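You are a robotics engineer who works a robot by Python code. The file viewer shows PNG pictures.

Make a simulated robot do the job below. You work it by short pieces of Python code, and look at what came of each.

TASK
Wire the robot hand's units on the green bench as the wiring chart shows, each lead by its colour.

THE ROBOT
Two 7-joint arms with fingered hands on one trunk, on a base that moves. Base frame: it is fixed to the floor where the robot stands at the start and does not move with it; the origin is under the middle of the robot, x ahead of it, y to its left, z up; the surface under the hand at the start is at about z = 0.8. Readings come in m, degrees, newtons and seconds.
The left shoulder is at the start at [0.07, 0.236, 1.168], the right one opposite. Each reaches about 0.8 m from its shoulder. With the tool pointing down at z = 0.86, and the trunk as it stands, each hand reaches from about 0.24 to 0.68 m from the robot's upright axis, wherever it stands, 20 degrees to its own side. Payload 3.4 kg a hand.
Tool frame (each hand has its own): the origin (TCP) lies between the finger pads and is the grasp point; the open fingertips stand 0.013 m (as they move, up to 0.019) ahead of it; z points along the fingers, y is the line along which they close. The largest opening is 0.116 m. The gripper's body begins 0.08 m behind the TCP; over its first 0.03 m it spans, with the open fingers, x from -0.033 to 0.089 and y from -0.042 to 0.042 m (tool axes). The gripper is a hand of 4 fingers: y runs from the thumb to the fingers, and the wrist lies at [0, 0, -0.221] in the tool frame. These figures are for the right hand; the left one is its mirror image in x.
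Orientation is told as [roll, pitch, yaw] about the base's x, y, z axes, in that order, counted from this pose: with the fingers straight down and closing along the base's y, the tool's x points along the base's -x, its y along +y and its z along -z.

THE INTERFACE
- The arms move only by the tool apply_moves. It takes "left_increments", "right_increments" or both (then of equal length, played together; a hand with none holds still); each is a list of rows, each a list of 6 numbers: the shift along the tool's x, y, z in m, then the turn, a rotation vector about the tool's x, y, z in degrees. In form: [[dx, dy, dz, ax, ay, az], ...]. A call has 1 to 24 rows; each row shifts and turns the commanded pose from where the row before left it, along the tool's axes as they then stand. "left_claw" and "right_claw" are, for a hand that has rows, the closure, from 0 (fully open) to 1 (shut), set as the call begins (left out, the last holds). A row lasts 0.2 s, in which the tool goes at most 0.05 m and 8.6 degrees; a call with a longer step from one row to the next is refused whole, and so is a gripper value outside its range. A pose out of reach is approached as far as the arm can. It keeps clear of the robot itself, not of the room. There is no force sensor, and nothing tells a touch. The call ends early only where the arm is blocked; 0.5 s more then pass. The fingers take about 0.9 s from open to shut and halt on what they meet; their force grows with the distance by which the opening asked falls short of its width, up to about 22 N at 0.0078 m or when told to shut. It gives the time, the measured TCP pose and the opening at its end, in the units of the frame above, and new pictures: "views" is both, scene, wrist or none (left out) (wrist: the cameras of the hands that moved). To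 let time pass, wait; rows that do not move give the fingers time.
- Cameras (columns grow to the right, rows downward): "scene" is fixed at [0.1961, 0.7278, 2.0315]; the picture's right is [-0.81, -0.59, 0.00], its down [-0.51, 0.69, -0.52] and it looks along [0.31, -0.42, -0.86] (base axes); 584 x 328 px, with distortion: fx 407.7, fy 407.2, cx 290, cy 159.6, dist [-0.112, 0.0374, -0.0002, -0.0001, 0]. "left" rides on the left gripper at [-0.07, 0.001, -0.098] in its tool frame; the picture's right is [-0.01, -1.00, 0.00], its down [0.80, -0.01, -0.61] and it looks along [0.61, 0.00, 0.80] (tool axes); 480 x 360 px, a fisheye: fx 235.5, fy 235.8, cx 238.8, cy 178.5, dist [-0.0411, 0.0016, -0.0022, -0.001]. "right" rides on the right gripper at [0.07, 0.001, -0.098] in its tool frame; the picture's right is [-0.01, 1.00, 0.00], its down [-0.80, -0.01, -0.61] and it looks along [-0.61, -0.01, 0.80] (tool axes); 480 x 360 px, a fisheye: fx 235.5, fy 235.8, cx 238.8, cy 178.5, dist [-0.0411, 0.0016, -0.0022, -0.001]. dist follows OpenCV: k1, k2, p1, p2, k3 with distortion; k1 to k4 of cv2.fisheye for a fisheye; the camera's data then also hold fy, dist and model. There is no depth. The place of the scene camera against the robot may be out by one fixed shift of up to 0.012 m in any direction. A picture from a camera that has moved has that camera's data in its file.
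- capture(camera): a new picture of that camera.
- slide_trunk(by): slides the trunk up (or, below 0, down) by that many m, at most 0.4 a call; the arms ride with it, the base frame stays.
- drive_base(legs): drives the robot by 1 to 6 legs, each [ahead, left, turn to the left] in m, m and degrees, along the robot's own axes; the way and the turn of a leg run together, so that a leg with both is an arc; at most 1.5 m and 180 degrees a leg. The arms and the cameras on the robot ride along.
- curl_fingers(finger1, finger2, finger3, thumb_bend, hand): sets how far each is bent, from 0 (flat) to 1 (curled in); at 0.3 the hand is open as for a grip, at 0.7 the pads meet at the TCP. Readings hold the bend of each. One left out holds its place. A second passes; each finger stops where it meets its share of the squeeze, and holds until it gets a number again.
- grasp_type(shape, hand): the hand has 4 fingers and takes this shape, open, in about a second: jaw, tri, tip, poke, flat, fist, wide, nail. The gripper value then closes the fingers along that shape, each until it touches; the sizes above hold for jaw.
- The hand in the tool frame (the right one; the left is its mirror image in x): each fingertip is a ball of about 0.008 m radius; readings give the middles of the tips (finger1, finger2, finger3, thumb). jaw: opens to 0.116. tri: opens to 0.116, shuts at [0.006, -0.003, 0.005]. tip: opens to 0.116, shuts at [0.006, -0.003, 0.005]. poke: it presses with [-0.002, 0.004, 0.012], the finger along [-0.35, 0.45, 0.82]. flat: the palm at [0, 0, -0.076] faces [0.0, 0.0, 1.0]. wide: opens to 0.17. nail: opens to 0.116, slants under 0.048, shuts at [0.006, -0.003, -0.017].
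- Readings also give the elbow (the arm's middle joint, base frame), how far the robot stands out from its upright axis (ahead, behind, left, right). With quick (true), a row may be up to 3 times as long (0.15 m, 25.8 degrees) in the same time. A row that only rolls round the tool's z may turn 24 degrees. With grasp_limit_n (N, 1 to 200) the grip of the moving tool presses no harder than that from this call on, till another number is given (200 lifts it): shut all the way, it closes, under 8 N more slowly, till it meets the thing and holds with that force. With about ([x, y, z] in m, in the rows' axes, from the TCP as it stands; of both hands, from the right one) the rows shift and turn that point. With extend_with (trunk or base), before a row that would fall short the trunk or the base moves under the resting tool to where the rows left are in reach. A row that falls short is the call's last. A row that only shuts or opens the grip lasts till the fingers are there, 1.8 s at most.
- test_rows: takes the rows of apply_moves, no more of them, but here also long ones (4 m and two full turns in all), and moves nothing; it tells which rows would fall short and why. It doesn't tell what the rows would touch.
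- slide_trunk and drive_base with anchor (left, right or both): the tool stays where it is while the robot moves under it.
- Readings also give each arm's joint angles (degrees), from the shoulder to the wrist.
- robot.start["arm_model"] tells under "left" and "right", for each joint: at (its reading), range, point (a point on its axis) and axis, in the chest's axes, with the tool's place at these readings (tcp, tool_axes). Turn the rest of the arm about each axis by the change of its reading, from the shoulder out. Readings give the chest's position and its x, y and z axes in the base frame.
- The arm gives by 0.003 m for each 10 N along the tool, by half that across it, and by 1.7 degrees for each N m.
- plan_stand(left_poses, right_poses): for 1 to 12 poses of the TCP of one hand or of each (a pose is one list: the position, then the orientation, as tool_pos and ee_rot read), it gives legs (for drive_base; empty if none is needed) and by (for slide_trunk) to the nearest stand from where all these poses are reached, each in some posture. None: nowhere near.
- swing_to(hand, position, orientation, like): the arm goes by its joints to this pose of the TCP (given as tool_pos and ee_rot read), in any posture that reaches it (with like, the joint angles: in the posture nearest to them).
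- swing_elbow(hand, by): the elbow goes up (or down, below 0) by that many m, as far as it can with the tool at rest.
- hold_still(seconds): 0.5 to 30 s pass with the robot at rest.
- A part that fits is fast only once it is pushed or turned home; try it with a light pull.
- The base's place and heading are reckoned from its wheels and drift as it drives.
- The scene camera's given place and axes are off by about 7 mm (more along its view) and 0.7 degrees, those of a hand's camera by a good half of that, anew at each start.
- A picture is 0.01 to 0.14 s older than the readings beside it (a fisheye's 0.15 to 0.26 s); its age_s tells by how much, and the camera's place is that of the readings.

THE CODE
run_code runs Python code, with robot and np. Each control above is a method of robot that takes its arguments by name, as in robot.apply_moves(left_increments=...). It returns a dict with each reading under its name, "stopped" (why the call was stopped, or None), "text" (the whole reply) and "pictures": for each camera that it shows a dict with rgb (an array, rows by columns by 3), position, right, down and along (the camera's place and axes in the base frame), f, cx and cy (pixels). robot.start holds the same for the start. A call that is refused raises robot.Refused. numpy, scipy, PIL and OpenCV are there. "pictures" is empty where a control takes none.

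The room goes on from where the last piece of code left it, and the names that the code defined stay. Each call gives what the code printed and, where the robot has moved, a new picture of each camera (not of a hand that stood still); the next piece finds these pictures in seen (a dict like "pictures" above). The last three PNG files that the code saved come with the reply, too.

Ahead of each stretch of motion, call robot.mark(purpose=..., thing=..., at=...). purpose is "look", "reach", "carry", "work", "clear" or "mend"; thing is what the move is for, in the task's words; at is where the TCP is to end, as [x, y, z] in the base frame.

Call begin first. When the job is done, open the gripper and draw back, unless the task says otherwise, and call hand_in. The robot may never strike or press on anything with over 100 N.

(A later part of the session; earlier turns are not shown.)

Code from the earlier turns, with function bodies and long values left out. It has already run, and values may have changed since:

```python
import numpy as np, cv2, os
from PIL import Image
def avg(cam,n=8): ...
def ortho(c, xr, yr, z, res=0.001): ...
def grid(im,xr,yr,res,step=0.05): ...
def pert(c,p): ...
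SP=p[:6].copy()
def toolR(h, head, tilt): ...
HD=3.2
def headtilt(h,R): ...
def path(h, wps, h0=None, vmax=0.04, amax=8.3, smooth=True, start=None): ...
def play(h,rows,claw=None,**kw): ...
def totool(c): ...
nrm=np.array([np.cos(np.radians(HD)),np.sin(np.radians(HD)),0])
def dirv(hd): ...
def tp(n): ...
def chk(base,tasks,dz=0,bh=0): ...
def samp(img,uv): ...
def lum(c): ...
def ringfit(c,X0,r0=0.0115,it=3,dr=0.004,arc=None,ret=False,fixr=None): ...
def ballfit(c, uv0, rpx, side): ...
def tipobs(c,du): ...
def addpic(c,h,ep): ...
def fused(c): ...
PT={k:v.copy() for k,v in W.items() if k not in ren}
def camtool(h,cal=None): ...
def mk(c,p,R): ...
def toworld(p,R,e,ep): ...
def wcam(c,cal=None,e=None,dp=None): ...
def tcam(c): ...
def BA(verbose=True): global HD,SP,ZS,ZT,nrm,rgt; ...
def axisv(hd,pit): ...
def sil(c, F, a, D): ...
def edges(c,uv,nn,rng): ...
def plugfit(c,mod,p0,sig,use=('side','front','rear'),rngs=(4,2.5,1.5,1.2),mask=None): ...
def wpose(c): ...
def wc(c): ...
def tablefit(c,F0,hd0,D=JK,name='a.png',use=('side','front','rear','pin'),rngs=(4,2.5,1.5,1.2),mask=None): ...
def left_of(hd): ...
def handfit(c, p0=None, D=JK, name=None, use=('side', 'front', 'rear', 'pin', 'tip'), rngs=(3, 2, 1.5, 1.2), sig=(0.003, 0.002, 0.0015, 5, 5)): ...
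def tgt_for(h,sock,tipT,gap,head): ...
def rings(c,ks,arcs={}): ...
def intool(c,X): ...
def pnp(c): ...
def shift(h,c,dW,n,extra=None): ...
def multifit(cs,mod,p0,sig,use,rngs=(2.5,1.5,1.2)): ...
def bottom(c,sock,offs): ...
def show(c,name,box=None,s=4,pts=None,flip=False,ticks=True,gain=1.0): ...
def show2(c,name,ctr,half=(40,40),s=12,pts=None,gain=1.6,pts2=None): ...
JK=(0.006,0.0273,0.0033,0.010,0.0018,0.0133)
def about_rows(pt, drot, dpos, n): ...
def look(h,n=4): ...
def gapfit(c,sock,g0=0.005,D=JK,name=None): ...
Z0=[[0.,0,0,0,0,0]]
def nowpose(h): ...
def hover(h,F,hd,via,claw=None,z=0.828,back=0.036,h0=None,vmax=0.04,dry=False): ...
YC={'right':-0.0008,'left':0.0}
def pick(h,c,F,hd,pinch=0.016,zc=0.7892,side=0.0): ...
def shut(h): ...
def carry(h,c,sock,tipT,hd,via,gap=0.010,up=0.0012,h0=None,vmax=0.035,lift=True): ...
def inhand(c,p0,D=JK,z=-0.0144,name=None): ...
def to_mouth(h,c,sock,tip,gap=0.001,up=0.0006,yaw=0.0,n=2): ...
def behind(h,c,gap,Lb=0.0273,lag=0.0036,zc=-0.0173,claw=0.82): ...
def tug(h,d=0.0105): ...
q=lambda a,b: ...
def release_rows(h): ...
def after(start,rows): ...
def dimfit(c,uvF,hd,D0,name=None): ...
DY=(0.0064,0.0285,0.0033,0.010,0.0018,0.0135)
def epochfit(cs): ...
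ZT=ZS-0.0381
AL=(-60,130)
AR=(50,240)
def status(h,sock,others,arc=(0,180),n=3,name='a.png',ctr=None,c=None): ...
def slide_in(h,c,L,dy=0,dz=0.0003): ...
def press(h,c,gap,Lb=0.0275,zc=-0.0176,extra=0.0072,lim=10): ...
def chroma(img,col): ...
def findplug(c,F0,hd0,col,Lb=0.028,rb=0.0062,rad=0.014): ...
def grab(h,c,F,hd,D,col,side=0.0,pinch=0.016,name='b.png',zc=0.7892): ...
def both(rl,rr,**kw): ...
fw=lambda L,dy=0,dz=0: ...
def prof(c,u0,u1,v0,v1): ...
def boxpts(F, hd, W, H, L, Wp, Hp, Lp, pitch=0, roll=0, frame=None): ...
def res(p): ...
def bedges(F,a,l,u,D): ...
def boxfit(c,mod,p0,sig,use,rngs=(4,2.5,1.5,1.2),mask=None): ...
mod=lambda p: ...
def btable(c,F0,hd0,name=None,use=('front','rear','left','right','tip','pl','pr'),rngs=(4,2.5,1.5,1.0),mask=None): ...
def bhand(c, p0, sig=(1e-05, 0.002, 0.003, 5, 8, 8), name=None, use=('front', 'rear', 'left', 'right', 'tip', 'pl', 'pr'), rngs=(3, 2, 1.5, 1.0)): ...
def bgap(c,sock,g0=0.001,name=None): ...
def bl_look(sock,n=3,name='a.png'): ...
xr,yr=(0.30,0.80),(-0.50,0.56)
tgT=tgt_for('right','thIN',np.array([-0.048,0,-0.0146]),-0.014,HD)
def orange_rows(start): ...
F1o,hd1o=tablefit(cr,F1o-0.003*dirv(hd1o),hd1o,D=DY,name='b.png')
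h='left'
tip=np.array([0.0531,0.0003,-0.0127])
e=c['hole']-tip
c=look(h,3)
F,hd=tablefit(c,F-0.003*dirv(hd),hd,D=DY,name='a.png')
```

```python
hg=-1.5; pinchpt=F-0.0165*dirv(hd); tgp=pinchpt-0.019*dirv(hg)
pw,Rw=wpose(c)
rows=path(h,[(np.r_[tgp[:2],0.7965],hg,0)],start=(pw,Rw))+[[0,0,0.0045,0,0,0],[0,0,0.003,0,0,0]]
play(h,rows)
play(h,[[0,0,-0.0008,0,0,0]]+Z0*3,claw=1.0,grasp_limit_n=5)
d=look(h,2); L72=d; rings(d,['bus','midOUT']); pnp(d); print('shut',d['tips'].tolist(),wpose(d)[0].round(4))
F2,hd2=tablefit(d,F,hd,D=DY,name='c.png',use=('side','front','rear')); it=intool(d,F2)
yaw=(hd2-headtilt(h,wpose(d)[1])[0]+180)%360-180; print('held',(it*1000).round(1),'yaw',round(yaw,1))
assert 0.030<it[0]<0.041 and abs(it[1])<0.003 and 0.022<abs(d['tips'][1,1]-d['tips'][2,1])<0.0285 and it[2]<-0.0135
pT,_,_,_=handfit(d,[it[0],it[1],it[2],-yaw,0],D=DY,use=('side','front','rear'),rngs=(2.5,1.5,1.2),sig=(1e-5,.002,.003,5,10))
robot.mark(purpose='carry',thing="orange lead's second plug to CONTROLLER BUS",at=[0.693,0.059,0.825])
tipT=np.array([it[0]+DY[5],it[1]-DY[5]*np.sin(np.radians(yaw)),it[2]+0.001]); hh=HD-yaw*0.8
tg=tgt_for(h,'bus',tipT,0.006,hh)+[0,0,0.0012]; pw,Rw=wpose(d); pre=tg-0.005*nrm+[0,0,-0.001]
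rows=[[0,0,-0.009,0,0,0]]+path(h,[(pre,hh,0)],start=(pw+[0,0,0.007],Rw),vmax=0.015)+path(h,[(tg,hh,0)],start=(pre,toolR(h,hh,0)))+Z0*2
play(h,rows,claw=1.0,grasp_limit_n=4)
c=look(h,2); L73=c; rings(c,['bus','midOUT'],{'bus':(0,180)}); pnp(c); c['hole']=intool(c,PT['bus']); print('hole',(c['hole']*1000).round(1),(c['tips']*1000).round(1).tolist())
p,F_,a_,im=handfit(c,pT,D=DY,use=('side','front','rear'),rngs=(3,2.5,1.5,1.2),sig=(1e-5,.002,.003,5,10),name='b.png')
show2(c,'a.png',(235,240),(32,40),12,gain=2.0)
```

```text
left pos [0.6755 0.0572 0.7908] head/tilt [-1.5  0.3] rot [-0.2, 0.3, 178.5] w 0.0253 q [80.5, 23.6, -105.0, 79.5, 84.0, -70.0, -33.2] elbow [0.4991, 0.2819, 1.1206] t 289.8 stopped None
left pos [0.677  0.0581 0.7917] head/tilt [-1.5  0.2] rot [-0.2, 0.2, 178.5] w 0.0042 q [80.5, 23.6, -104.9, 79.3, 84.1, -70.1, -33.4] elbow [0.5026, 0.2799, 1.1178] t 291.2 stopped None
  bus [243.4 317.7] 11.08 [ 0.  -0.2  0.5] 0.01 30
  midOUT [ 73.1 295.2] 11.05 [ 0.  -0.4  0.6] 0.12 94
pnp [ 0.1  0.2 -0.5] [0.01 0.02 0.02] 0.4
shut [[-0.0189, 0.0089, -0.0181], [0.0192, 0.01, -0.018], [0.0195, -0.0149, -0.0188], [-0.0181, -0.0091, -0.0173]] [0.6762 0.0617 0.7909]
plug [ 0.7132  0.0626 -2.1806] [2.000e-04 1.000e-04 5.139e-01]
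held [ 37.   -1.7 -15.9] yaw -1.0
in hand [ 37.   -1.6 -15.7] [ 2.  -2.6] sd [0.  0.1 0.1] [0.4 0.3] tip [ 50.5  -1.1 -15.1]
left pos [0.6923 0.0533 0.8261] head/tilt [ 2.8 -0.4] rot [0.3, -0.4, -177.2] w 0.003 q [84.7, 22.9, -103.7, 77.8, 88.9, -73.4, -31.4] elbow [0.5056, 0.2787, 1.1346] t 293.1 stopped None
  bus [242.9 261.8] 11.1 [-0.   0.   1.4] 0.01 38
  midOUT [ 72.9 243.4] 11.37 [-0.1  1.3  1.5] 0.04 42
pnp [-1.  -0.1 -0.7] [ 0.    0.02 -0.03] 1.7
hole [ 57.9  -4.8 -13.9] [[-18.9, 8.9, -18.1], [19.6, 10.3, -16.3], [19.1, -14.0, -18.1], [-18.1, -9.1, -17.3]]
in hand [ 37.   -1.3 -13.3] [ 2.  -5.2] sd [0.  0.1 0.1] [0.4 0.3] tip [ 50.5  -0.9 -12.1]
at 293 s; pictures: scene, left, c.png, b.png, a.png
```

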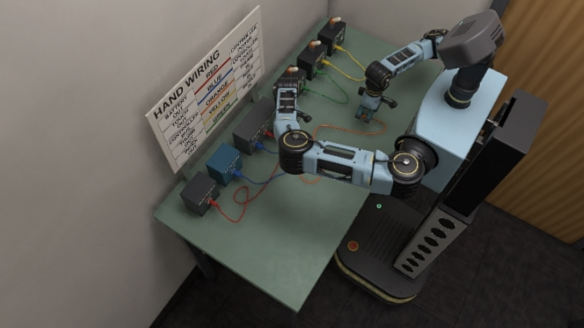

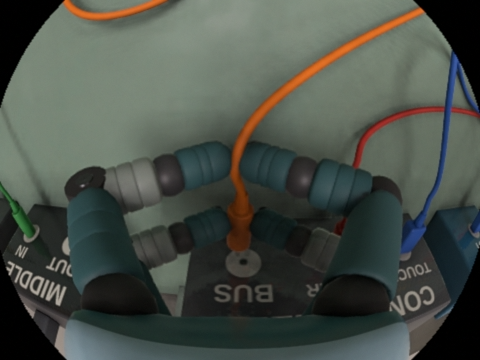

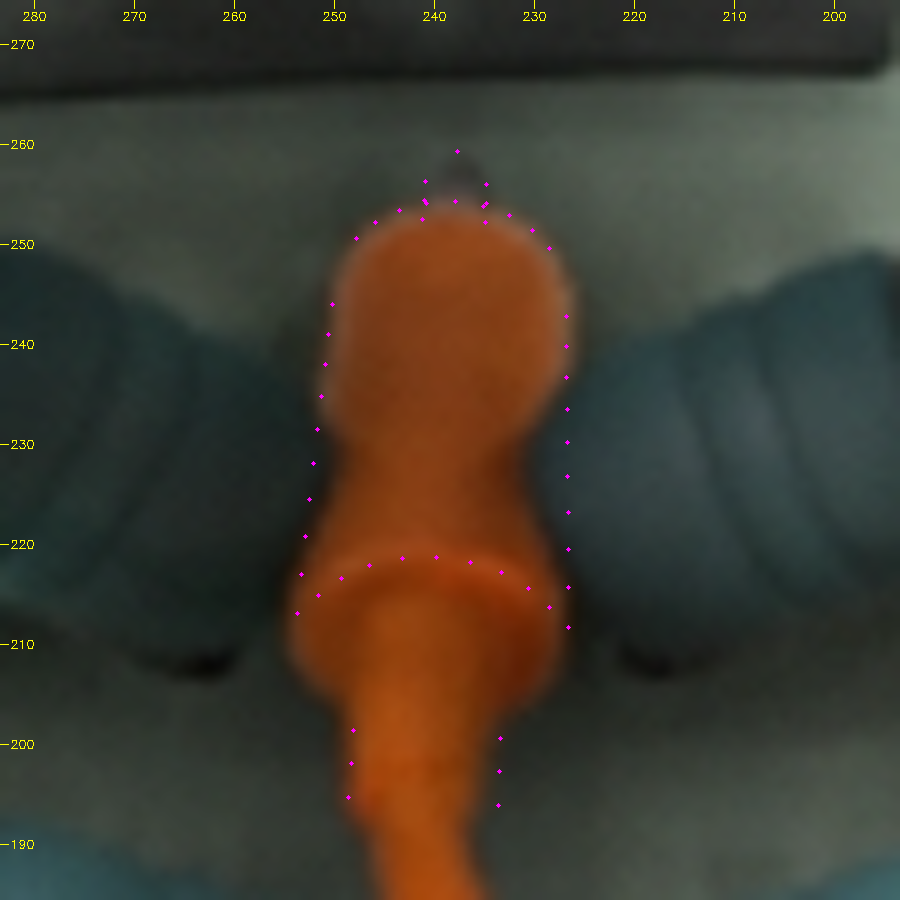

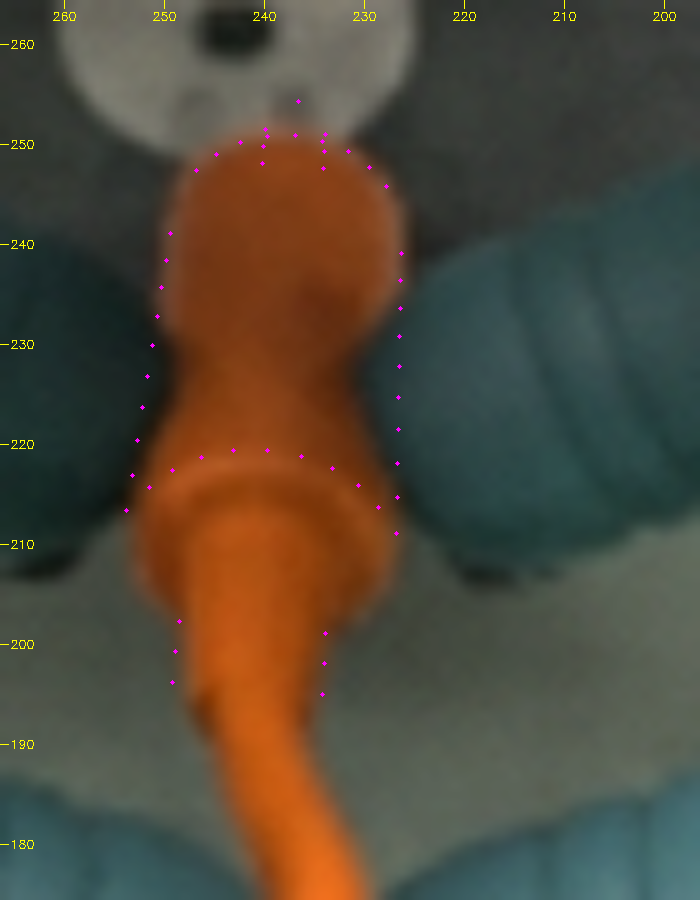

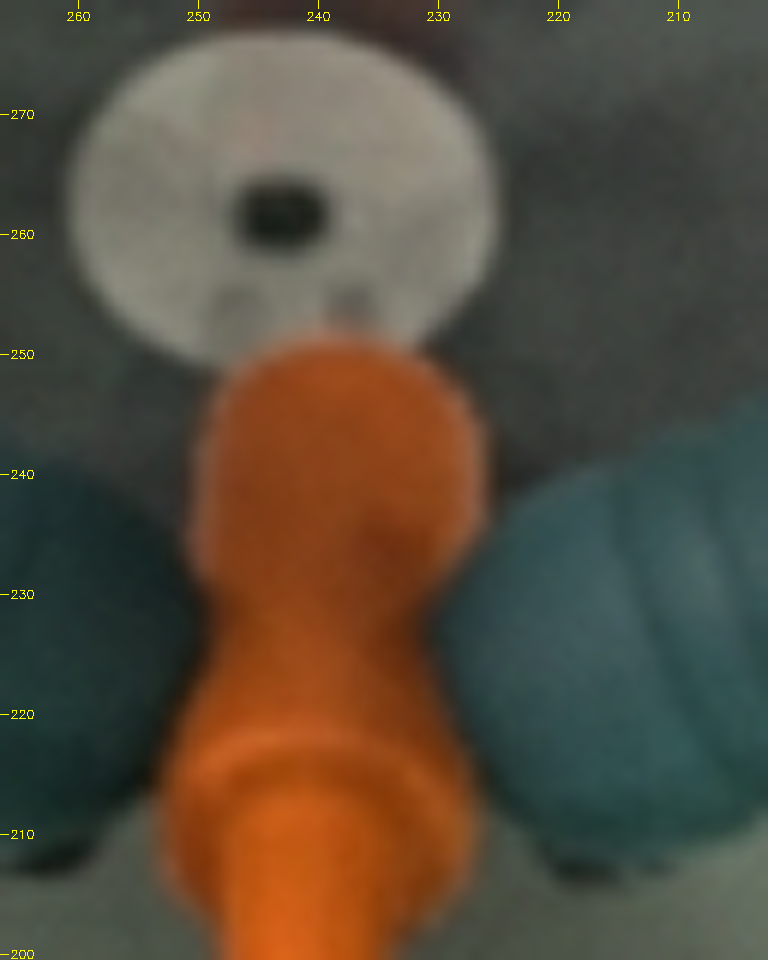

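```python
tip=np.array([0.0508,-0.0012,-0.0133])
robot.mark(purpose='work',thing="orange plug into CONTROLLER BUS",at=[0.705,0.058,0.826])
nT=wpose(c)[1].T@nrm
play(h,[fw(0.0052,-0.0033,-0.0009)]+Z0*2)
c=look(h,1); rings(c,['bus','midOUT'],{'bus':(0,180)}); pnp(c); c['hole']=intool(c,PT['bus']); e=c['hole']-tip; print('err',(e*1000).round(1),(c['tips']*1000).round(1).tolist())
show2(c,'a.png',(238,240),(28,34),14,gain=2.2,pts=[c['obs']['bus']]); L74=c
```

```text
left pos [0.6983 0.0565 0.8265] head/tilt [ 2.7 -0.4] rot [0.4, -0.4, -177.3] w 0.003 q [84.6, 22.9, -103.5, 76.6, 89.1, -73.6, -32.7] elbow [0.5056, 0.2787, 1.1346] t 293.8 stopped None
  bus [237.7 256.1] 11.01 [-0.   0.1  1.4] 0.01 32
  midOUT [ 67.4 237.4] 11.12 [-0.1  1.   1.2] 0.07 59
pnp [-0.7 -0.1 -0.7] [-0.01  0.01 -0.01] 1.3
err [ 1.6 -0.3  0.1] [[-18.9, 8.9, -18.1], [19.6, 10.3, -16.3], [19.1, -14.0, -18.1], [-18.1, -9.1, -17.3]]
at 294 s; pictures: scene, left, a.png
```

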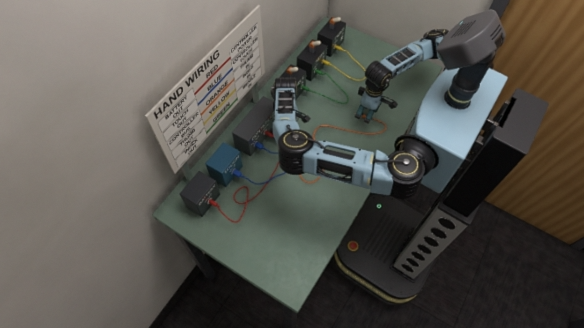

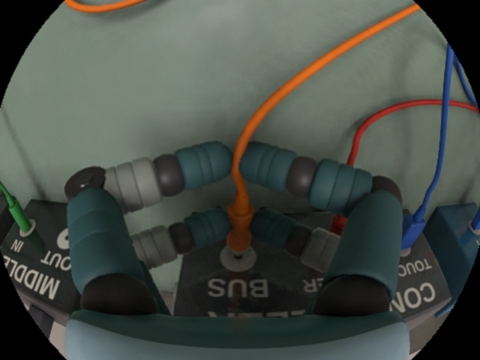

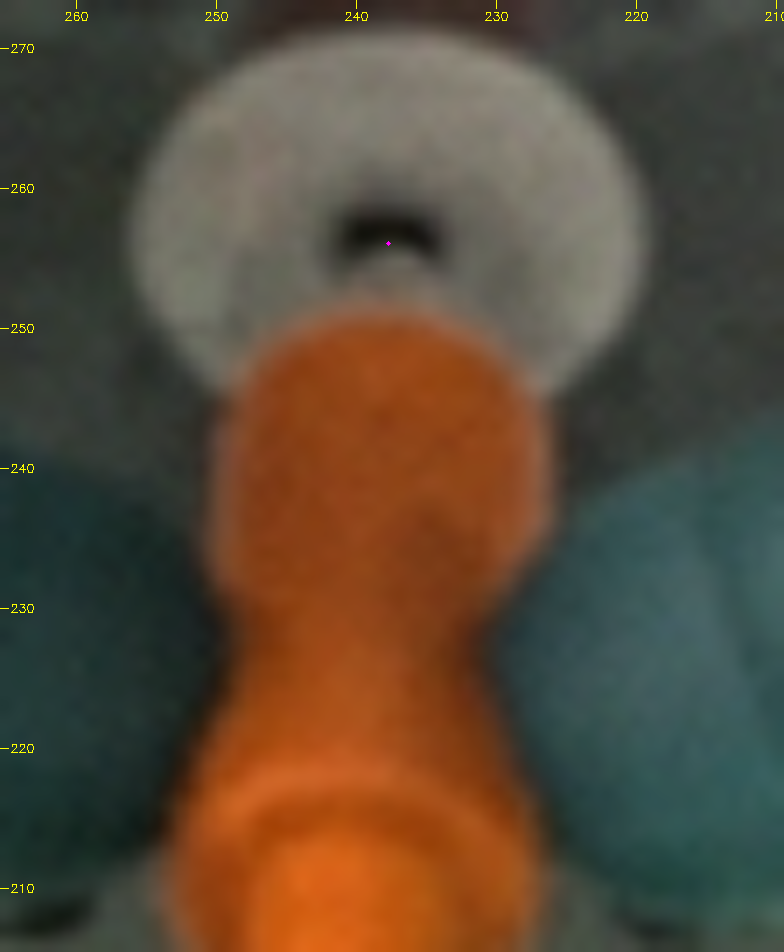

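```python
L_=0.0100
play(h,[fw(L_/3,-0.0002,-0.0003),fw(L_/3,0,0.0002),fw(L_/3,0,0.0002)]+Z0*2,claw=1.0,grasp_limit_n=5)
c=look(h,2); rings(c,['bus','midOUT'],{'bus':(15,165)}); pnp(c); c['hole']=intool(c,PT['bus']); print('hole',(c['hole']*1000).round(1),(c['tips']*1000).round(1).tolist())
g=gapfit(c,'bus',0.007,DY,'b.png'); L75=c
```

```text
left pos [0.7056 0.0583 0.8259] head/tilt [ 2.6 -0.3] rot [0.4, -0.3, -177.4] w 0.0029 q [84.2, 21.9, -103.0, 73.6, 89.4, -73.8, -34.7] elbow [0.5056, 0.2746, 1.1321] t 294.9 stopped None
  bus [234.8 247.7] 11.07 [ 0.1 -1.   0.3] 0.05 28
  midOUT [ 60.6 229.4] 11.09 [ 0.1 -1.4  0.1] 0.1 89
pnp [ 0.2  0.9 -0.4] [-0.    0.01  0.05] 1.2
hole [ 43.6   0.3 -13.1] [[-18.9, 8.9, -18.1], [19.0, 9.6, -18.1], [19.1, -14.0, -18.1], [-18.1, -9.1, -17.3]]
gap mm 8.1 yaw [-4.7]
at 295 s; pictures: scene, left, b.png
```

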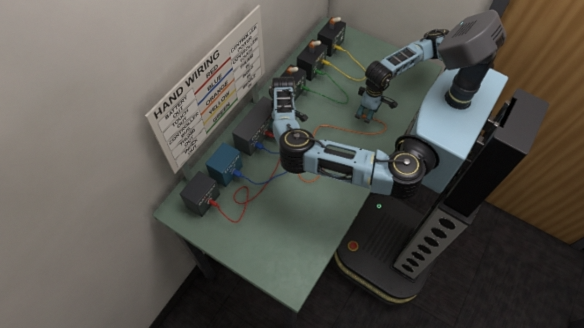

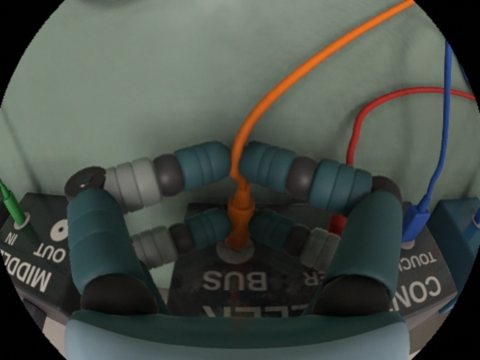

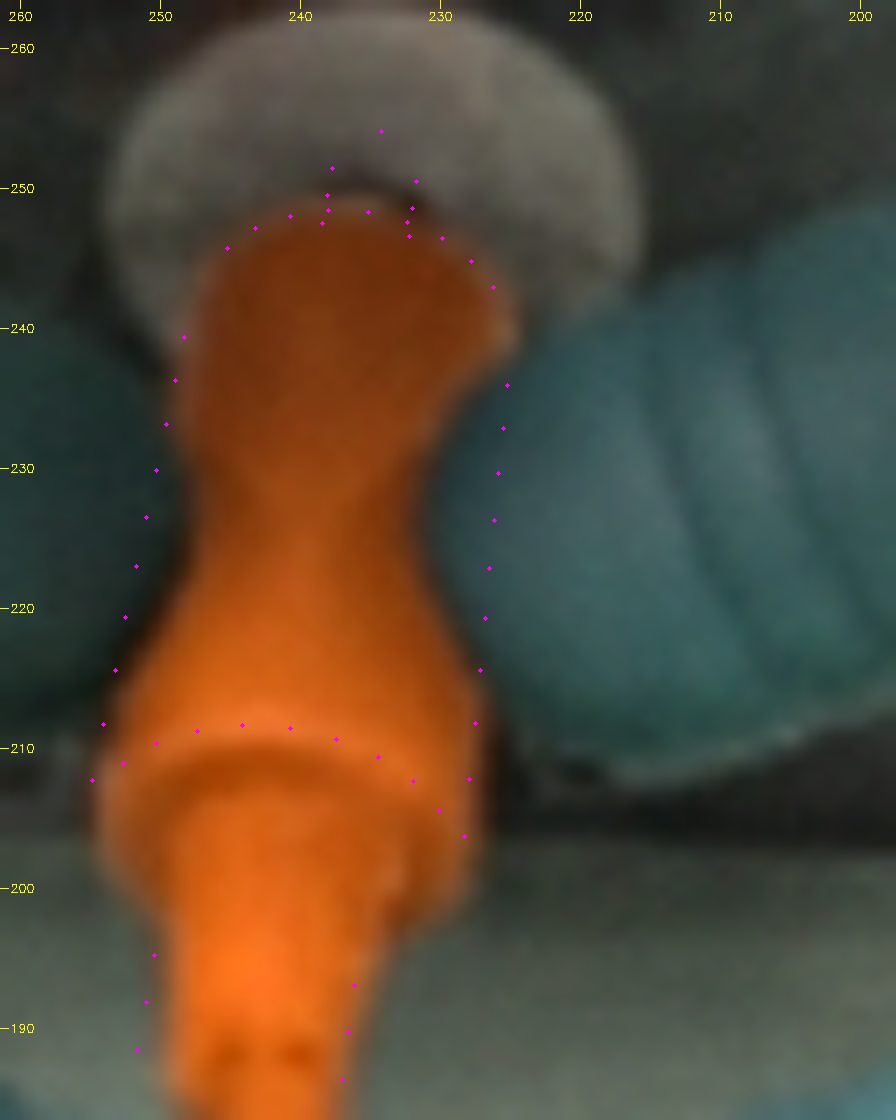

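```python
behind(h,c,0.0072,Lb=0.0280,lag=0.003,zc=-0.0174,claw=0.82)
play(h,Z0)
c=look(h,2); rings(c,['bus','midOUT'],{'bus':(0,180)}); pnp(c); c['hole']=intool(c,PT['bus']); print('hole',(c['hole']*1000).round(1),(c['tips']*1000).round(1).tolist())
g=gapfit(c,'bus',0.007,DY,None)
show2(c,'a.png',(238,235),(45,50),9,gain=2.0,pts=[c['obs']['bus']]); L76=c
```

```text
left pos [0.6862 0.0591 0.8216] head/tilt [ 2.8 -0.3] rot [0.2, -0.3, -177.2] w 0.0203 q [84.2, 24.6, -103.6, 80.3, 87.7, -73.2, -30.4] elbow [0.4984, 0.2857, 1.1323] t 296.3 stopped None
left pos [0.6859 0.059  0.8215] head/tilt [ 2.8 -0.4] rot [0.3, -0.4, -177.2] w 0.0203 q [84.2, 24.6, -103.6, 80.2, 87.7, -73.2, -30.5] elbow [0.501, 0.2858, 1.1313] t 296.6 stopped None
  bus [234.1 270.2] 11.15 [ 0.  -0.   0.3] 0.02 38
  midOUT [ 67.7 249.4] 10.04 [ 0.1 -1.7  0.6] 0.23 15
pnp [ 1.1  0.1 -0.9] [0.08 0.04 0.06] 3.4
hole [ 61.9   0.8 -18. ] [[-19.6, 17.9, -16.2], [18.3, 19.8, -18.1], [20.0, -17.4, -16.7], [-17.8, -17.7, -16.4]]
gap mm 8.1 yaw [-3.4]
at 297 s; pictures: scene, left, a.png
```

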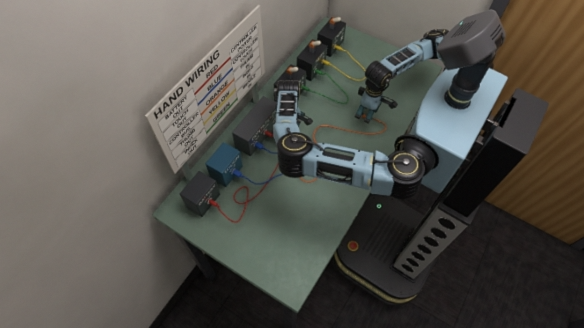

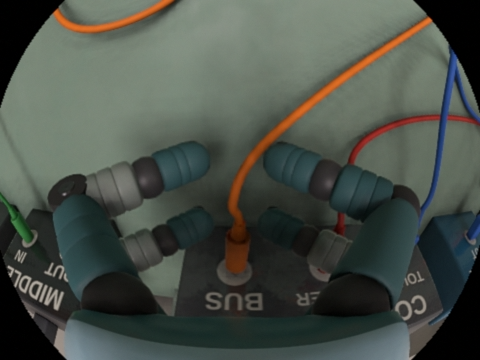

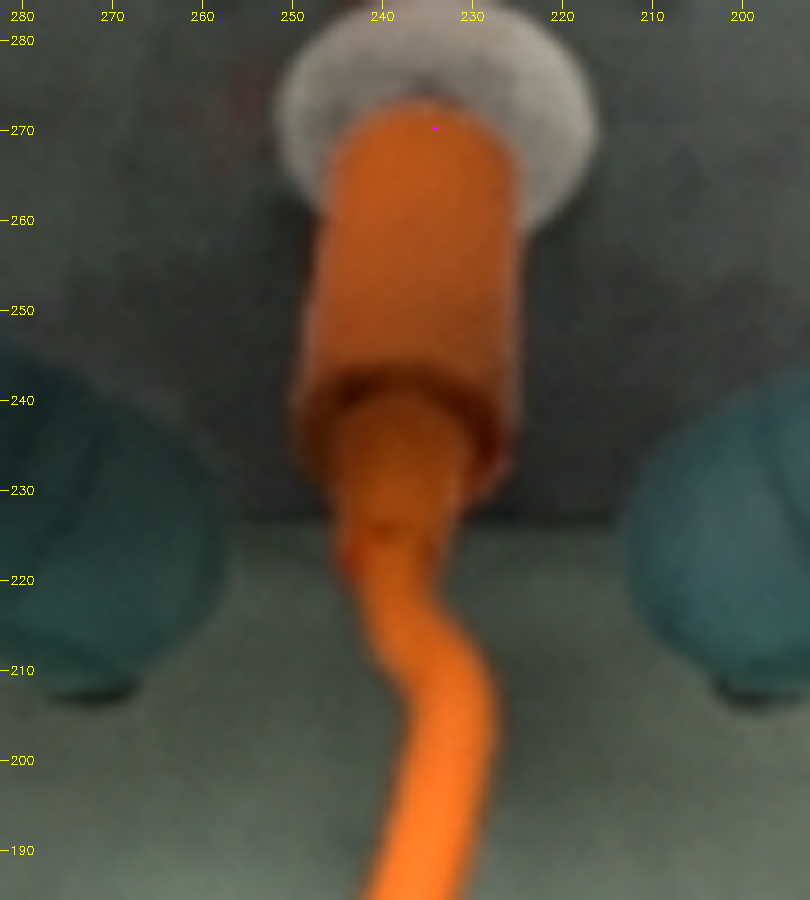

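```python
c['hole']=np.array([0.0624,0.0005,-0.0177])
press(h,c,0.007,Lb=0.0278,zc=-0.0176,extra=0.0082,lim=10); play(h,Z0)
c=look(h,3); rings(c,['bus','midOUT'],{'bus':(0,180)}); pnp(c); c['hole']=intool(c,PT['bus']); print('hole',(c['hole']*1000).round(1),(c['tips']*1000).round(1).tolist())
g=gapfit(c,'bus',0.001,DY,'a.png'); gj=gapfit(c,'bus',0.001,JK); L77=c
```

```text
centre by [ 0.4  0.4 -0.1]
left pos [0.6857 0.0571 0.8227] head/tilt [ 2.9 -0.3] rot [0.3, -0.3, -177.1] w 0.0 q [84.2, 24.3, -103.5, 79.9, 87.8, -73.3, -30.6] elbow [0.5012, 0.286, 1.1326] t 298.2 stopped None
left pos [0.6968 0.0571 0.8238] head/tilt [ 2.7 -0.1] rot [0.3, -0.1, -177.3] w 0.0 q [84.4, 22.5, -104.2, 75.9, 89.2, -72.7, -33.0] elbow [0.5037, 0.2774, 1.1327] t 299.8 stopped None
left pos [0.6968 0.0571 0.8239] head/tilt [ 2.7 -0.1] rot [0.3, -0.1, -177.3] w 0.0 q [84.4, 22.5, -104.2, 75.8, 89.2, -72.7, -33.0] elbow [0.5037, 0.2774, 1.1327] t 300.2 stopped None
  bus [236.4 259.2] 11.25 [ 0.  -0.3  0.2] 0.06 27
  midOUT [ 65.4 239.6] 11.15 [ 0.1 -1.1  0.1] 0.09 73
pnp [ 0.4  0.3 -0.4] [0.   0.01 0.05] 0.7
hole [ 52.7  -0.7 -15.4] [[-19.9, 8.1, -16.8], [19.7, 9.0, -17.5], [19.5, -8.3, -16.6], [-19.5, -6.6, -17.1]]
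gap mm 1.3 yaw [0.1]
gap mm 0.5 yaw [0.]
at 300 s; pictures: scene, left, a.png
```

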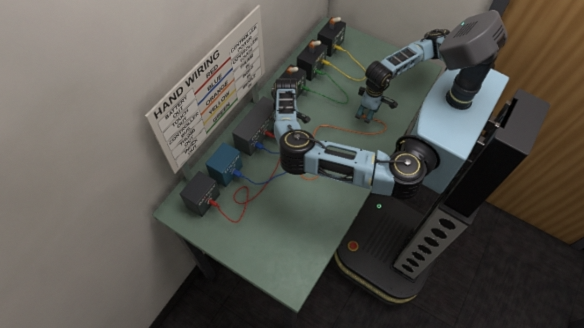

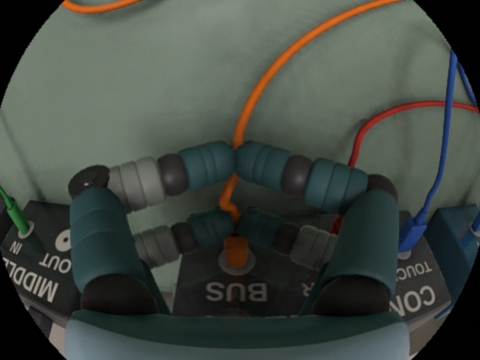

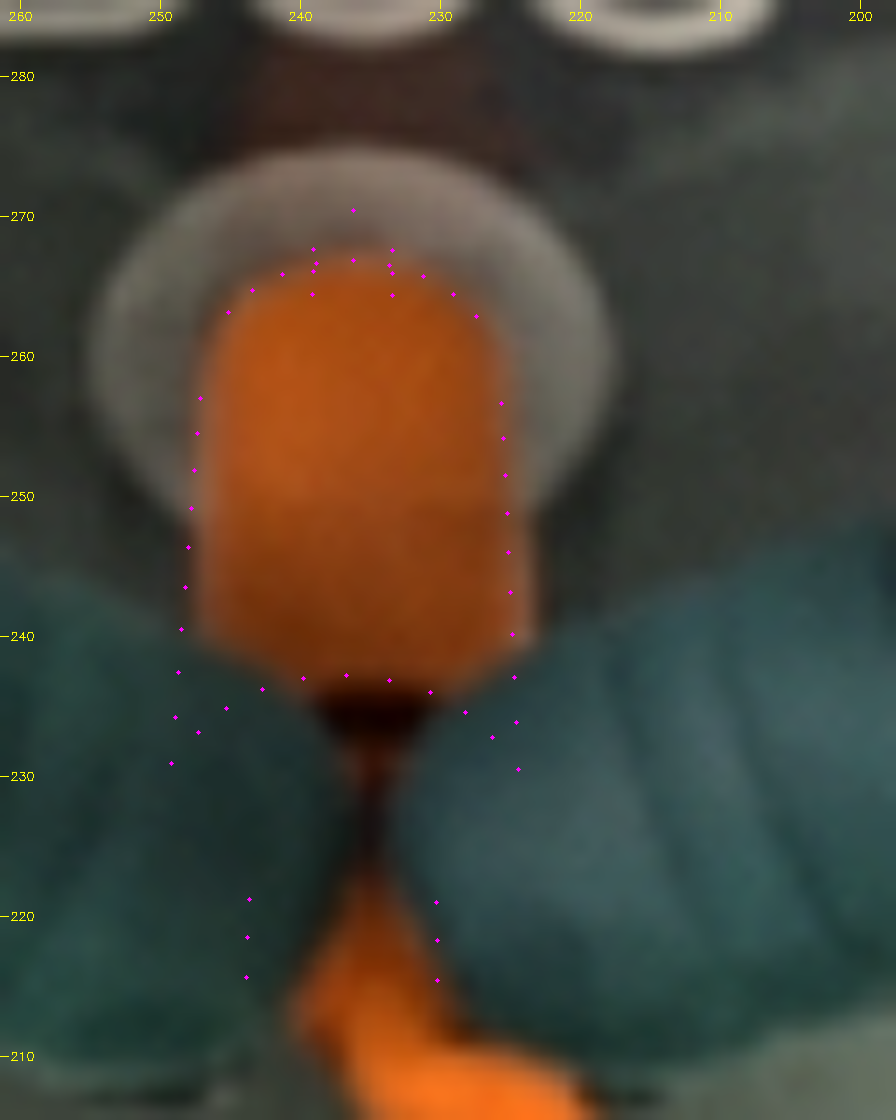

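```python
nT=wpose(c)[1].T@nrm
play(h,[fw(0.002,0,0.0017)]+Z0*2)
c=look(h,3); rings(c,['bus','midOUT'],{'bus':(0,180)}); pnp(c); c['hole']=intool(c,PT['bus']); print('hole',(c['hole']*1000).round(1),(c['tips']*1000).round(1).tolist())
g=gapfit(c,'bus',0.001,DY,'a.png'); gj=gapfit(c,'bus',0.001,JK); L78=c
if g<0.0015:
    play(h,[fw(-0.004,0,0.0004)]*3+Z0*2,claw=1.0,grasp_limit_n=5)
    c=look(h,3); rings(c,['bus','midOUT'],{'bus':(0,180)}); pnp(c); c['hole']=intool(c,PT['bus']); print('hole',(c['hole']*1000).round(1),(c['tips']*1000).round(1).tolist())
    g=gapfit(c,'bus',0.001,DY,'b.png'); gj=gapfit(c,'bus',0.001,JK); L79=c
```

```text
left pos [0.6959 0.0562 0.8225] head/tilt [ 2.7 -0.1] rot [0.2, -0.1, -177.3] w 0.0 q [84.2, 22.2, -104.2, 75.3, 89.1, -72.5, -33.2] elbow [0.5038, 0.2773, 1.1329] t 300.9 stopped None
  bus [236.6 259.9] 11.26 [ 0.1 -1.1 -0.4] 0.02 27
  midOUT [ 65. 240.] 11.23 [ 0.1 -2.7 -0.9] 0.09 77
pnp [ 1.   1.  -0.2] [-0.03  0.01  0.12] 2.9
hole [ 52.6  -0.8 -15.9] [[-19.9, 8.1, -16.8], [18.5, 8.2, -17.8], [19.5, -8.1, -18.2], [-19.5, -6.6, -17.1]]
gap mm 1.5 yaw [0.3]
gap mm 0.7 yaw [0.3]
at 301 s; pictures: scene, a.png
```

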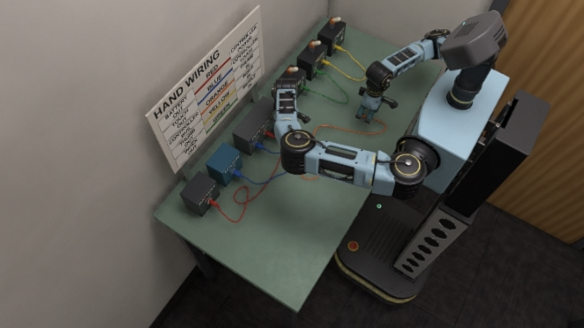

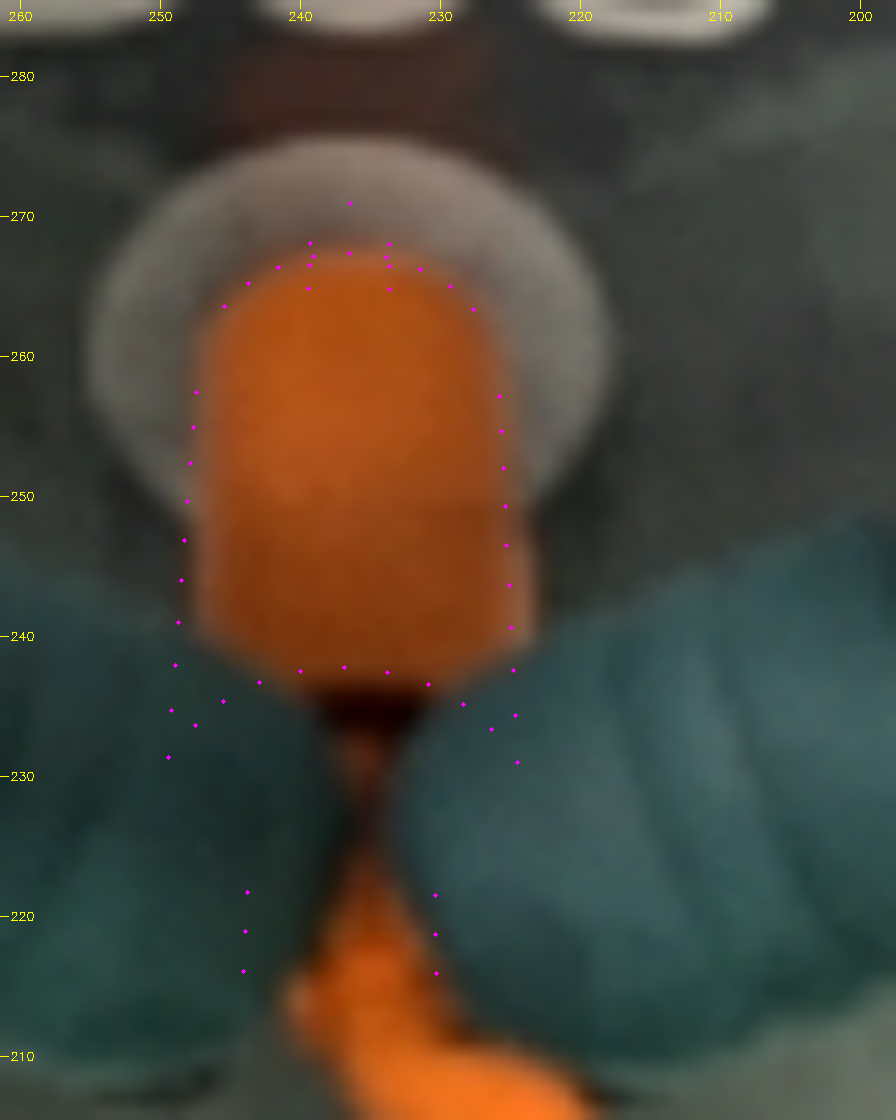

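```python
play(h,[fw(-0.0042,0,-0.0004)]*3+Z0*2,claw=1.0,grasp_limit_n=5)
c=look(h,3); rings(c,['bus','midOUT'],{'bus':(0,180)}); pnp(c); c['hole']=intool(c,PT['bus']); print('hole',(c['hole']*1000).round(1),(c['tips']*1000).round(1).tolist())
g=gapfit(c,'bus',0.001,DY,'b.png'); gj=gapfit(c,'bus',0.001,JK); L79=c
```

```text
left pos [0.6936 0.0575 0.8235] head/tilt [ 2.7 -0.2] rot [0.2, -0.2, -177.3] w 0.0 q [84.6, 23.4, -104.1, 78.0, 88.5, -72.7, -31.6] elbow [0.5063, 0.2814, 1.1343] t 302.0 stopped None
  bus [236.3 261.2] 11.3 [-0.   0.3 -0.2] 0.01 29
  midOUT [ 66.1 241. ] 11.29 [ 0.1 -1.3 -0.5] 0.07 70
pnp [ 1.  -0.2 -0.3] [-0.02  0.02  0.08] 1.9
hole [ 54.5  -0.5 -15.6] [[-19.4, 8.3, -16.9], [18.8, 8.8, -17.5], [18.7, -7.9, -16.9], [-19.5, -6.6, -17.1]]
gap mm 1.6 yaw [0.]
gap mm 0.8 yaw [0.1]
at 302 s; pictures: scene, b.png
```

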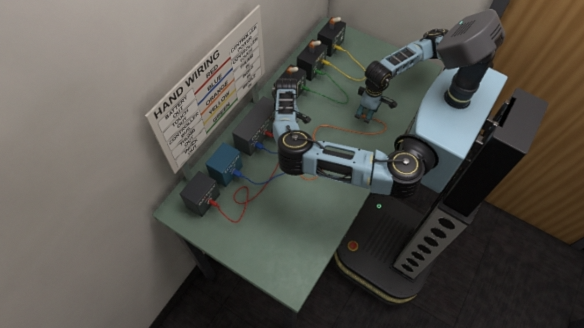

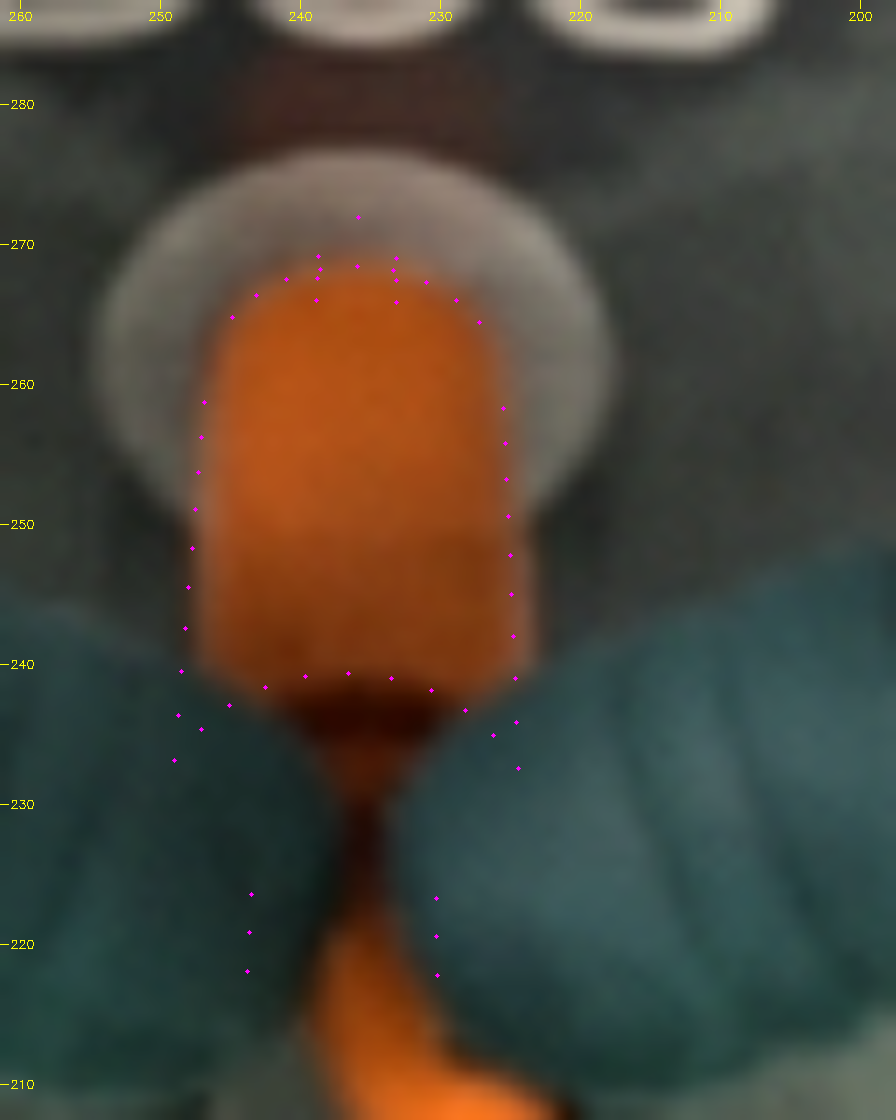

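```python
robot.mark(purpose='clear',thing="orange plug in CONTROLLER BUS",at=[0.685,0.06,0.828])
play(h,Z0+[[-0.001,-0.001,-0.001,0,0,0],[-0.001,-0.001,-0.002,0,0,0]]+Z0*2,claw=0.62)
c=look(h,4); rings(c,['bus'],{'bus':(0,180)}); pnp(c); c['hole']=intool(c,PT['bus']); print('hole',(c['hole']*1000).round(1))
g=gapfit(c,'bus',0.001,DY,'b.png'); gj=gapfit(c,'bus',0.001,JK); L80=c
```

```text
left pos [0.6896 0.0591 0.8235] head/tilt [ 2.7 -0.4] rot [0.2, -0.4, -177.3] w 0.0449 q [84.8, 24.0, -104.1, 79.1, 88.6, -73.0, -31.3] elbow [0.5007, 0.2851, 1.1355] t 303.9 stopped None
  bus [234.4 262.8] 11.24 [-0.   0.  -0.4] 0.02 33
pnp [ 0.2 -0.   0.3] [ 0.   -0.01 -0.  ] 0.1
hole [ 59.    0.5 -14.2]
gap mm 1.2 yaw [0.3]
gap mm 0.4 yaw [0.3]
at 304 s; pictures: scene, left, b.png
```

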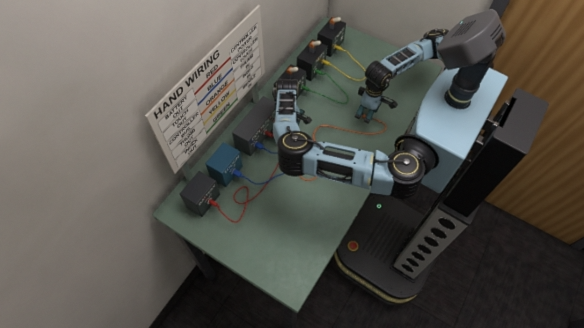

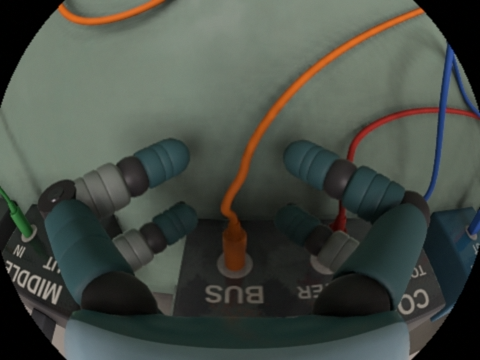

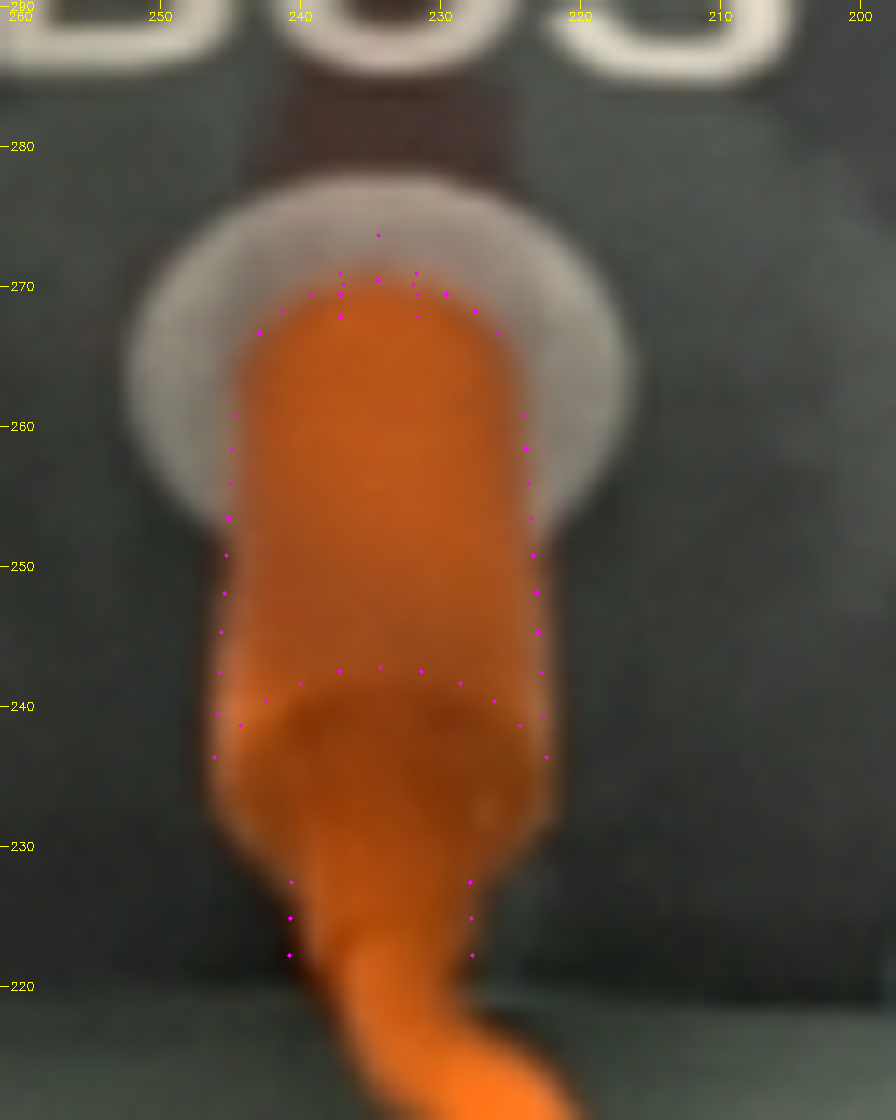

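```python
cr=look('right',4); RO2=cr
F1o,hd1o=findplug(cr,F1o,hd1o,'orange',Lb=DY[1],rb=DY[0]); F1o,hd1o=tablefit(cr,F1o-0.002*dirv(hd1o),hd1o,D=DY,name='b.png'); print((intool(cr,F1o)*1000).round(1))
print(AL,AR)
R_=toolR('right',hd1o,0); tgp=F1o-(0.0165+0.019)*dirv(hd1o)-YC['right']*R_[:,1]; tgp[2]=0.7890
rr=path('right',[(np.r_[tgp[:2],0.803],hd1o,0)],start=wpose(cr),vmax=0.013)+[[0,0,0.007,0,0,0],[0,0,0.0045,0,0,0],[0,0,0.0025,0,0,0]]
VIAR=[(np.array([0.50,-0.20,0.865]),10,0),(np.array([0.555,-0.38,0.895]),5,0),(np.array([0.62,-0.45,0.865]),HD,0)]
chk_rows=rr+path('right',VIAR+[(tgT-0.06*nrm,HD,0),(tgT,HD,0)],start=(tgp,R_),vmax=0.05,h0=10)
t=robot.test_rows(right_increments=chk_rows[:24])['text']; print(len(chk_rows),t[:300])
pl=nowpose('left')[0]
rl=path('left',[(pl+[-0.012,0,0.06],HD,0),(np.array([0.62,0.13,0.96]),HD,0),(np.array([0.56,0.26,0.99]),HD,0)],start=nowpose('left'),vmax=0.04)
rl=[[-0.002,0,-0.010,0,0,0]]+rl
t2=robot.test_rows(left_increments=rl)['text']; print(len(rl),t2[:100])
assert t.startswith('every row') and t2.startswith('every row')
robot.mark(purpose='reach',thing="orange lead's last plug (right hand; the left draws clear)",at=[0.489,-0.168,0.79])
both(rl,Z0*(len(rl)-len(rr))+rr)
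d=look('right',3); RO3=d; print(d['tips'].tolist(),wpose(d)[0].round(4))
F1,hd1=findplug(d,F1o,hd1o,'orange',Lb=DY[1],rb=DY[0],rad=0.008); F1,hd1=tablefit(d,F1-0.003*dirv(hd1),hd1,D=DY,name='a.png'); it=intool(d,F1); print('before shut',(it*1000).round(1))
S=pert(avg('scene',6),SP)
Image.fromarray(grid(ortho(S,xr,yr,ZT+0.005,0.0008),xr,yr,0.0008)).save('c.png')
```

```text
found 2322 [ 0.5255 -0.1607  0.807 ] 8.87648294501656
plug [ 0.5238 -0.1602 11.4012] [2.000e-04 1.000e-04 4.501e-01]
[-37.3  -2.9  22.6]
(-60, 130) (50, 240)
16 every row is in reach
right fingertips at the last pose, as now bent (base frame): [[0.718, -0.427, 0.841], [0.756, -0.425, 0.841], [0.758, -0.467, 0.841], [0.72, -0.469, 0.841]]
9 every row is in reach
left fingertips at the last pose, as now bent (base frame): [[0.542, 0.229, 1.
left pos [0.5586 0.2562 0.9985] head/tilt [ 2.8 -0. ] rot [0.5, 0.0, -177.2] w 0.0449 q [103.9, 77.0, -94.7, 123.9, 97.7, -95.2, -39.8] elbow [0.332, 0.4579, 1.1893] t 306.7 stopped None
right pos [ 0.4903 -0.169   0.7921] head/tilt [11.  -0.2] rot [0.0, 0.2, 11.0] w 0.0259 q [39.7, 46.9, -71.7, 126.8, -128.3, 92.8, 152.1] elbow [0.3779, -0.4551, 1.0171] t 306.7 stopped None
[[0.0193, 0.0215, -0.0186], [-0.019, 0.0212, -0.0179], [-0.0189, -0.0213, -0.0185], [0.0182, -0.0211, -0.0186]] [ 0.4901 -0.166   0.791 ]
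found 2388 [ 0.5252 -0.1608  0.807 ] 11.401180901907871
plug [ 0.5226 -0.1609 10.9967] [2.00e-04 1.00e-04 3.62e-01]
before shut [-32.8  -1.4 -16.1]
at 307 s; pictures: scene, right, left, b.png, a.png, c.png
```

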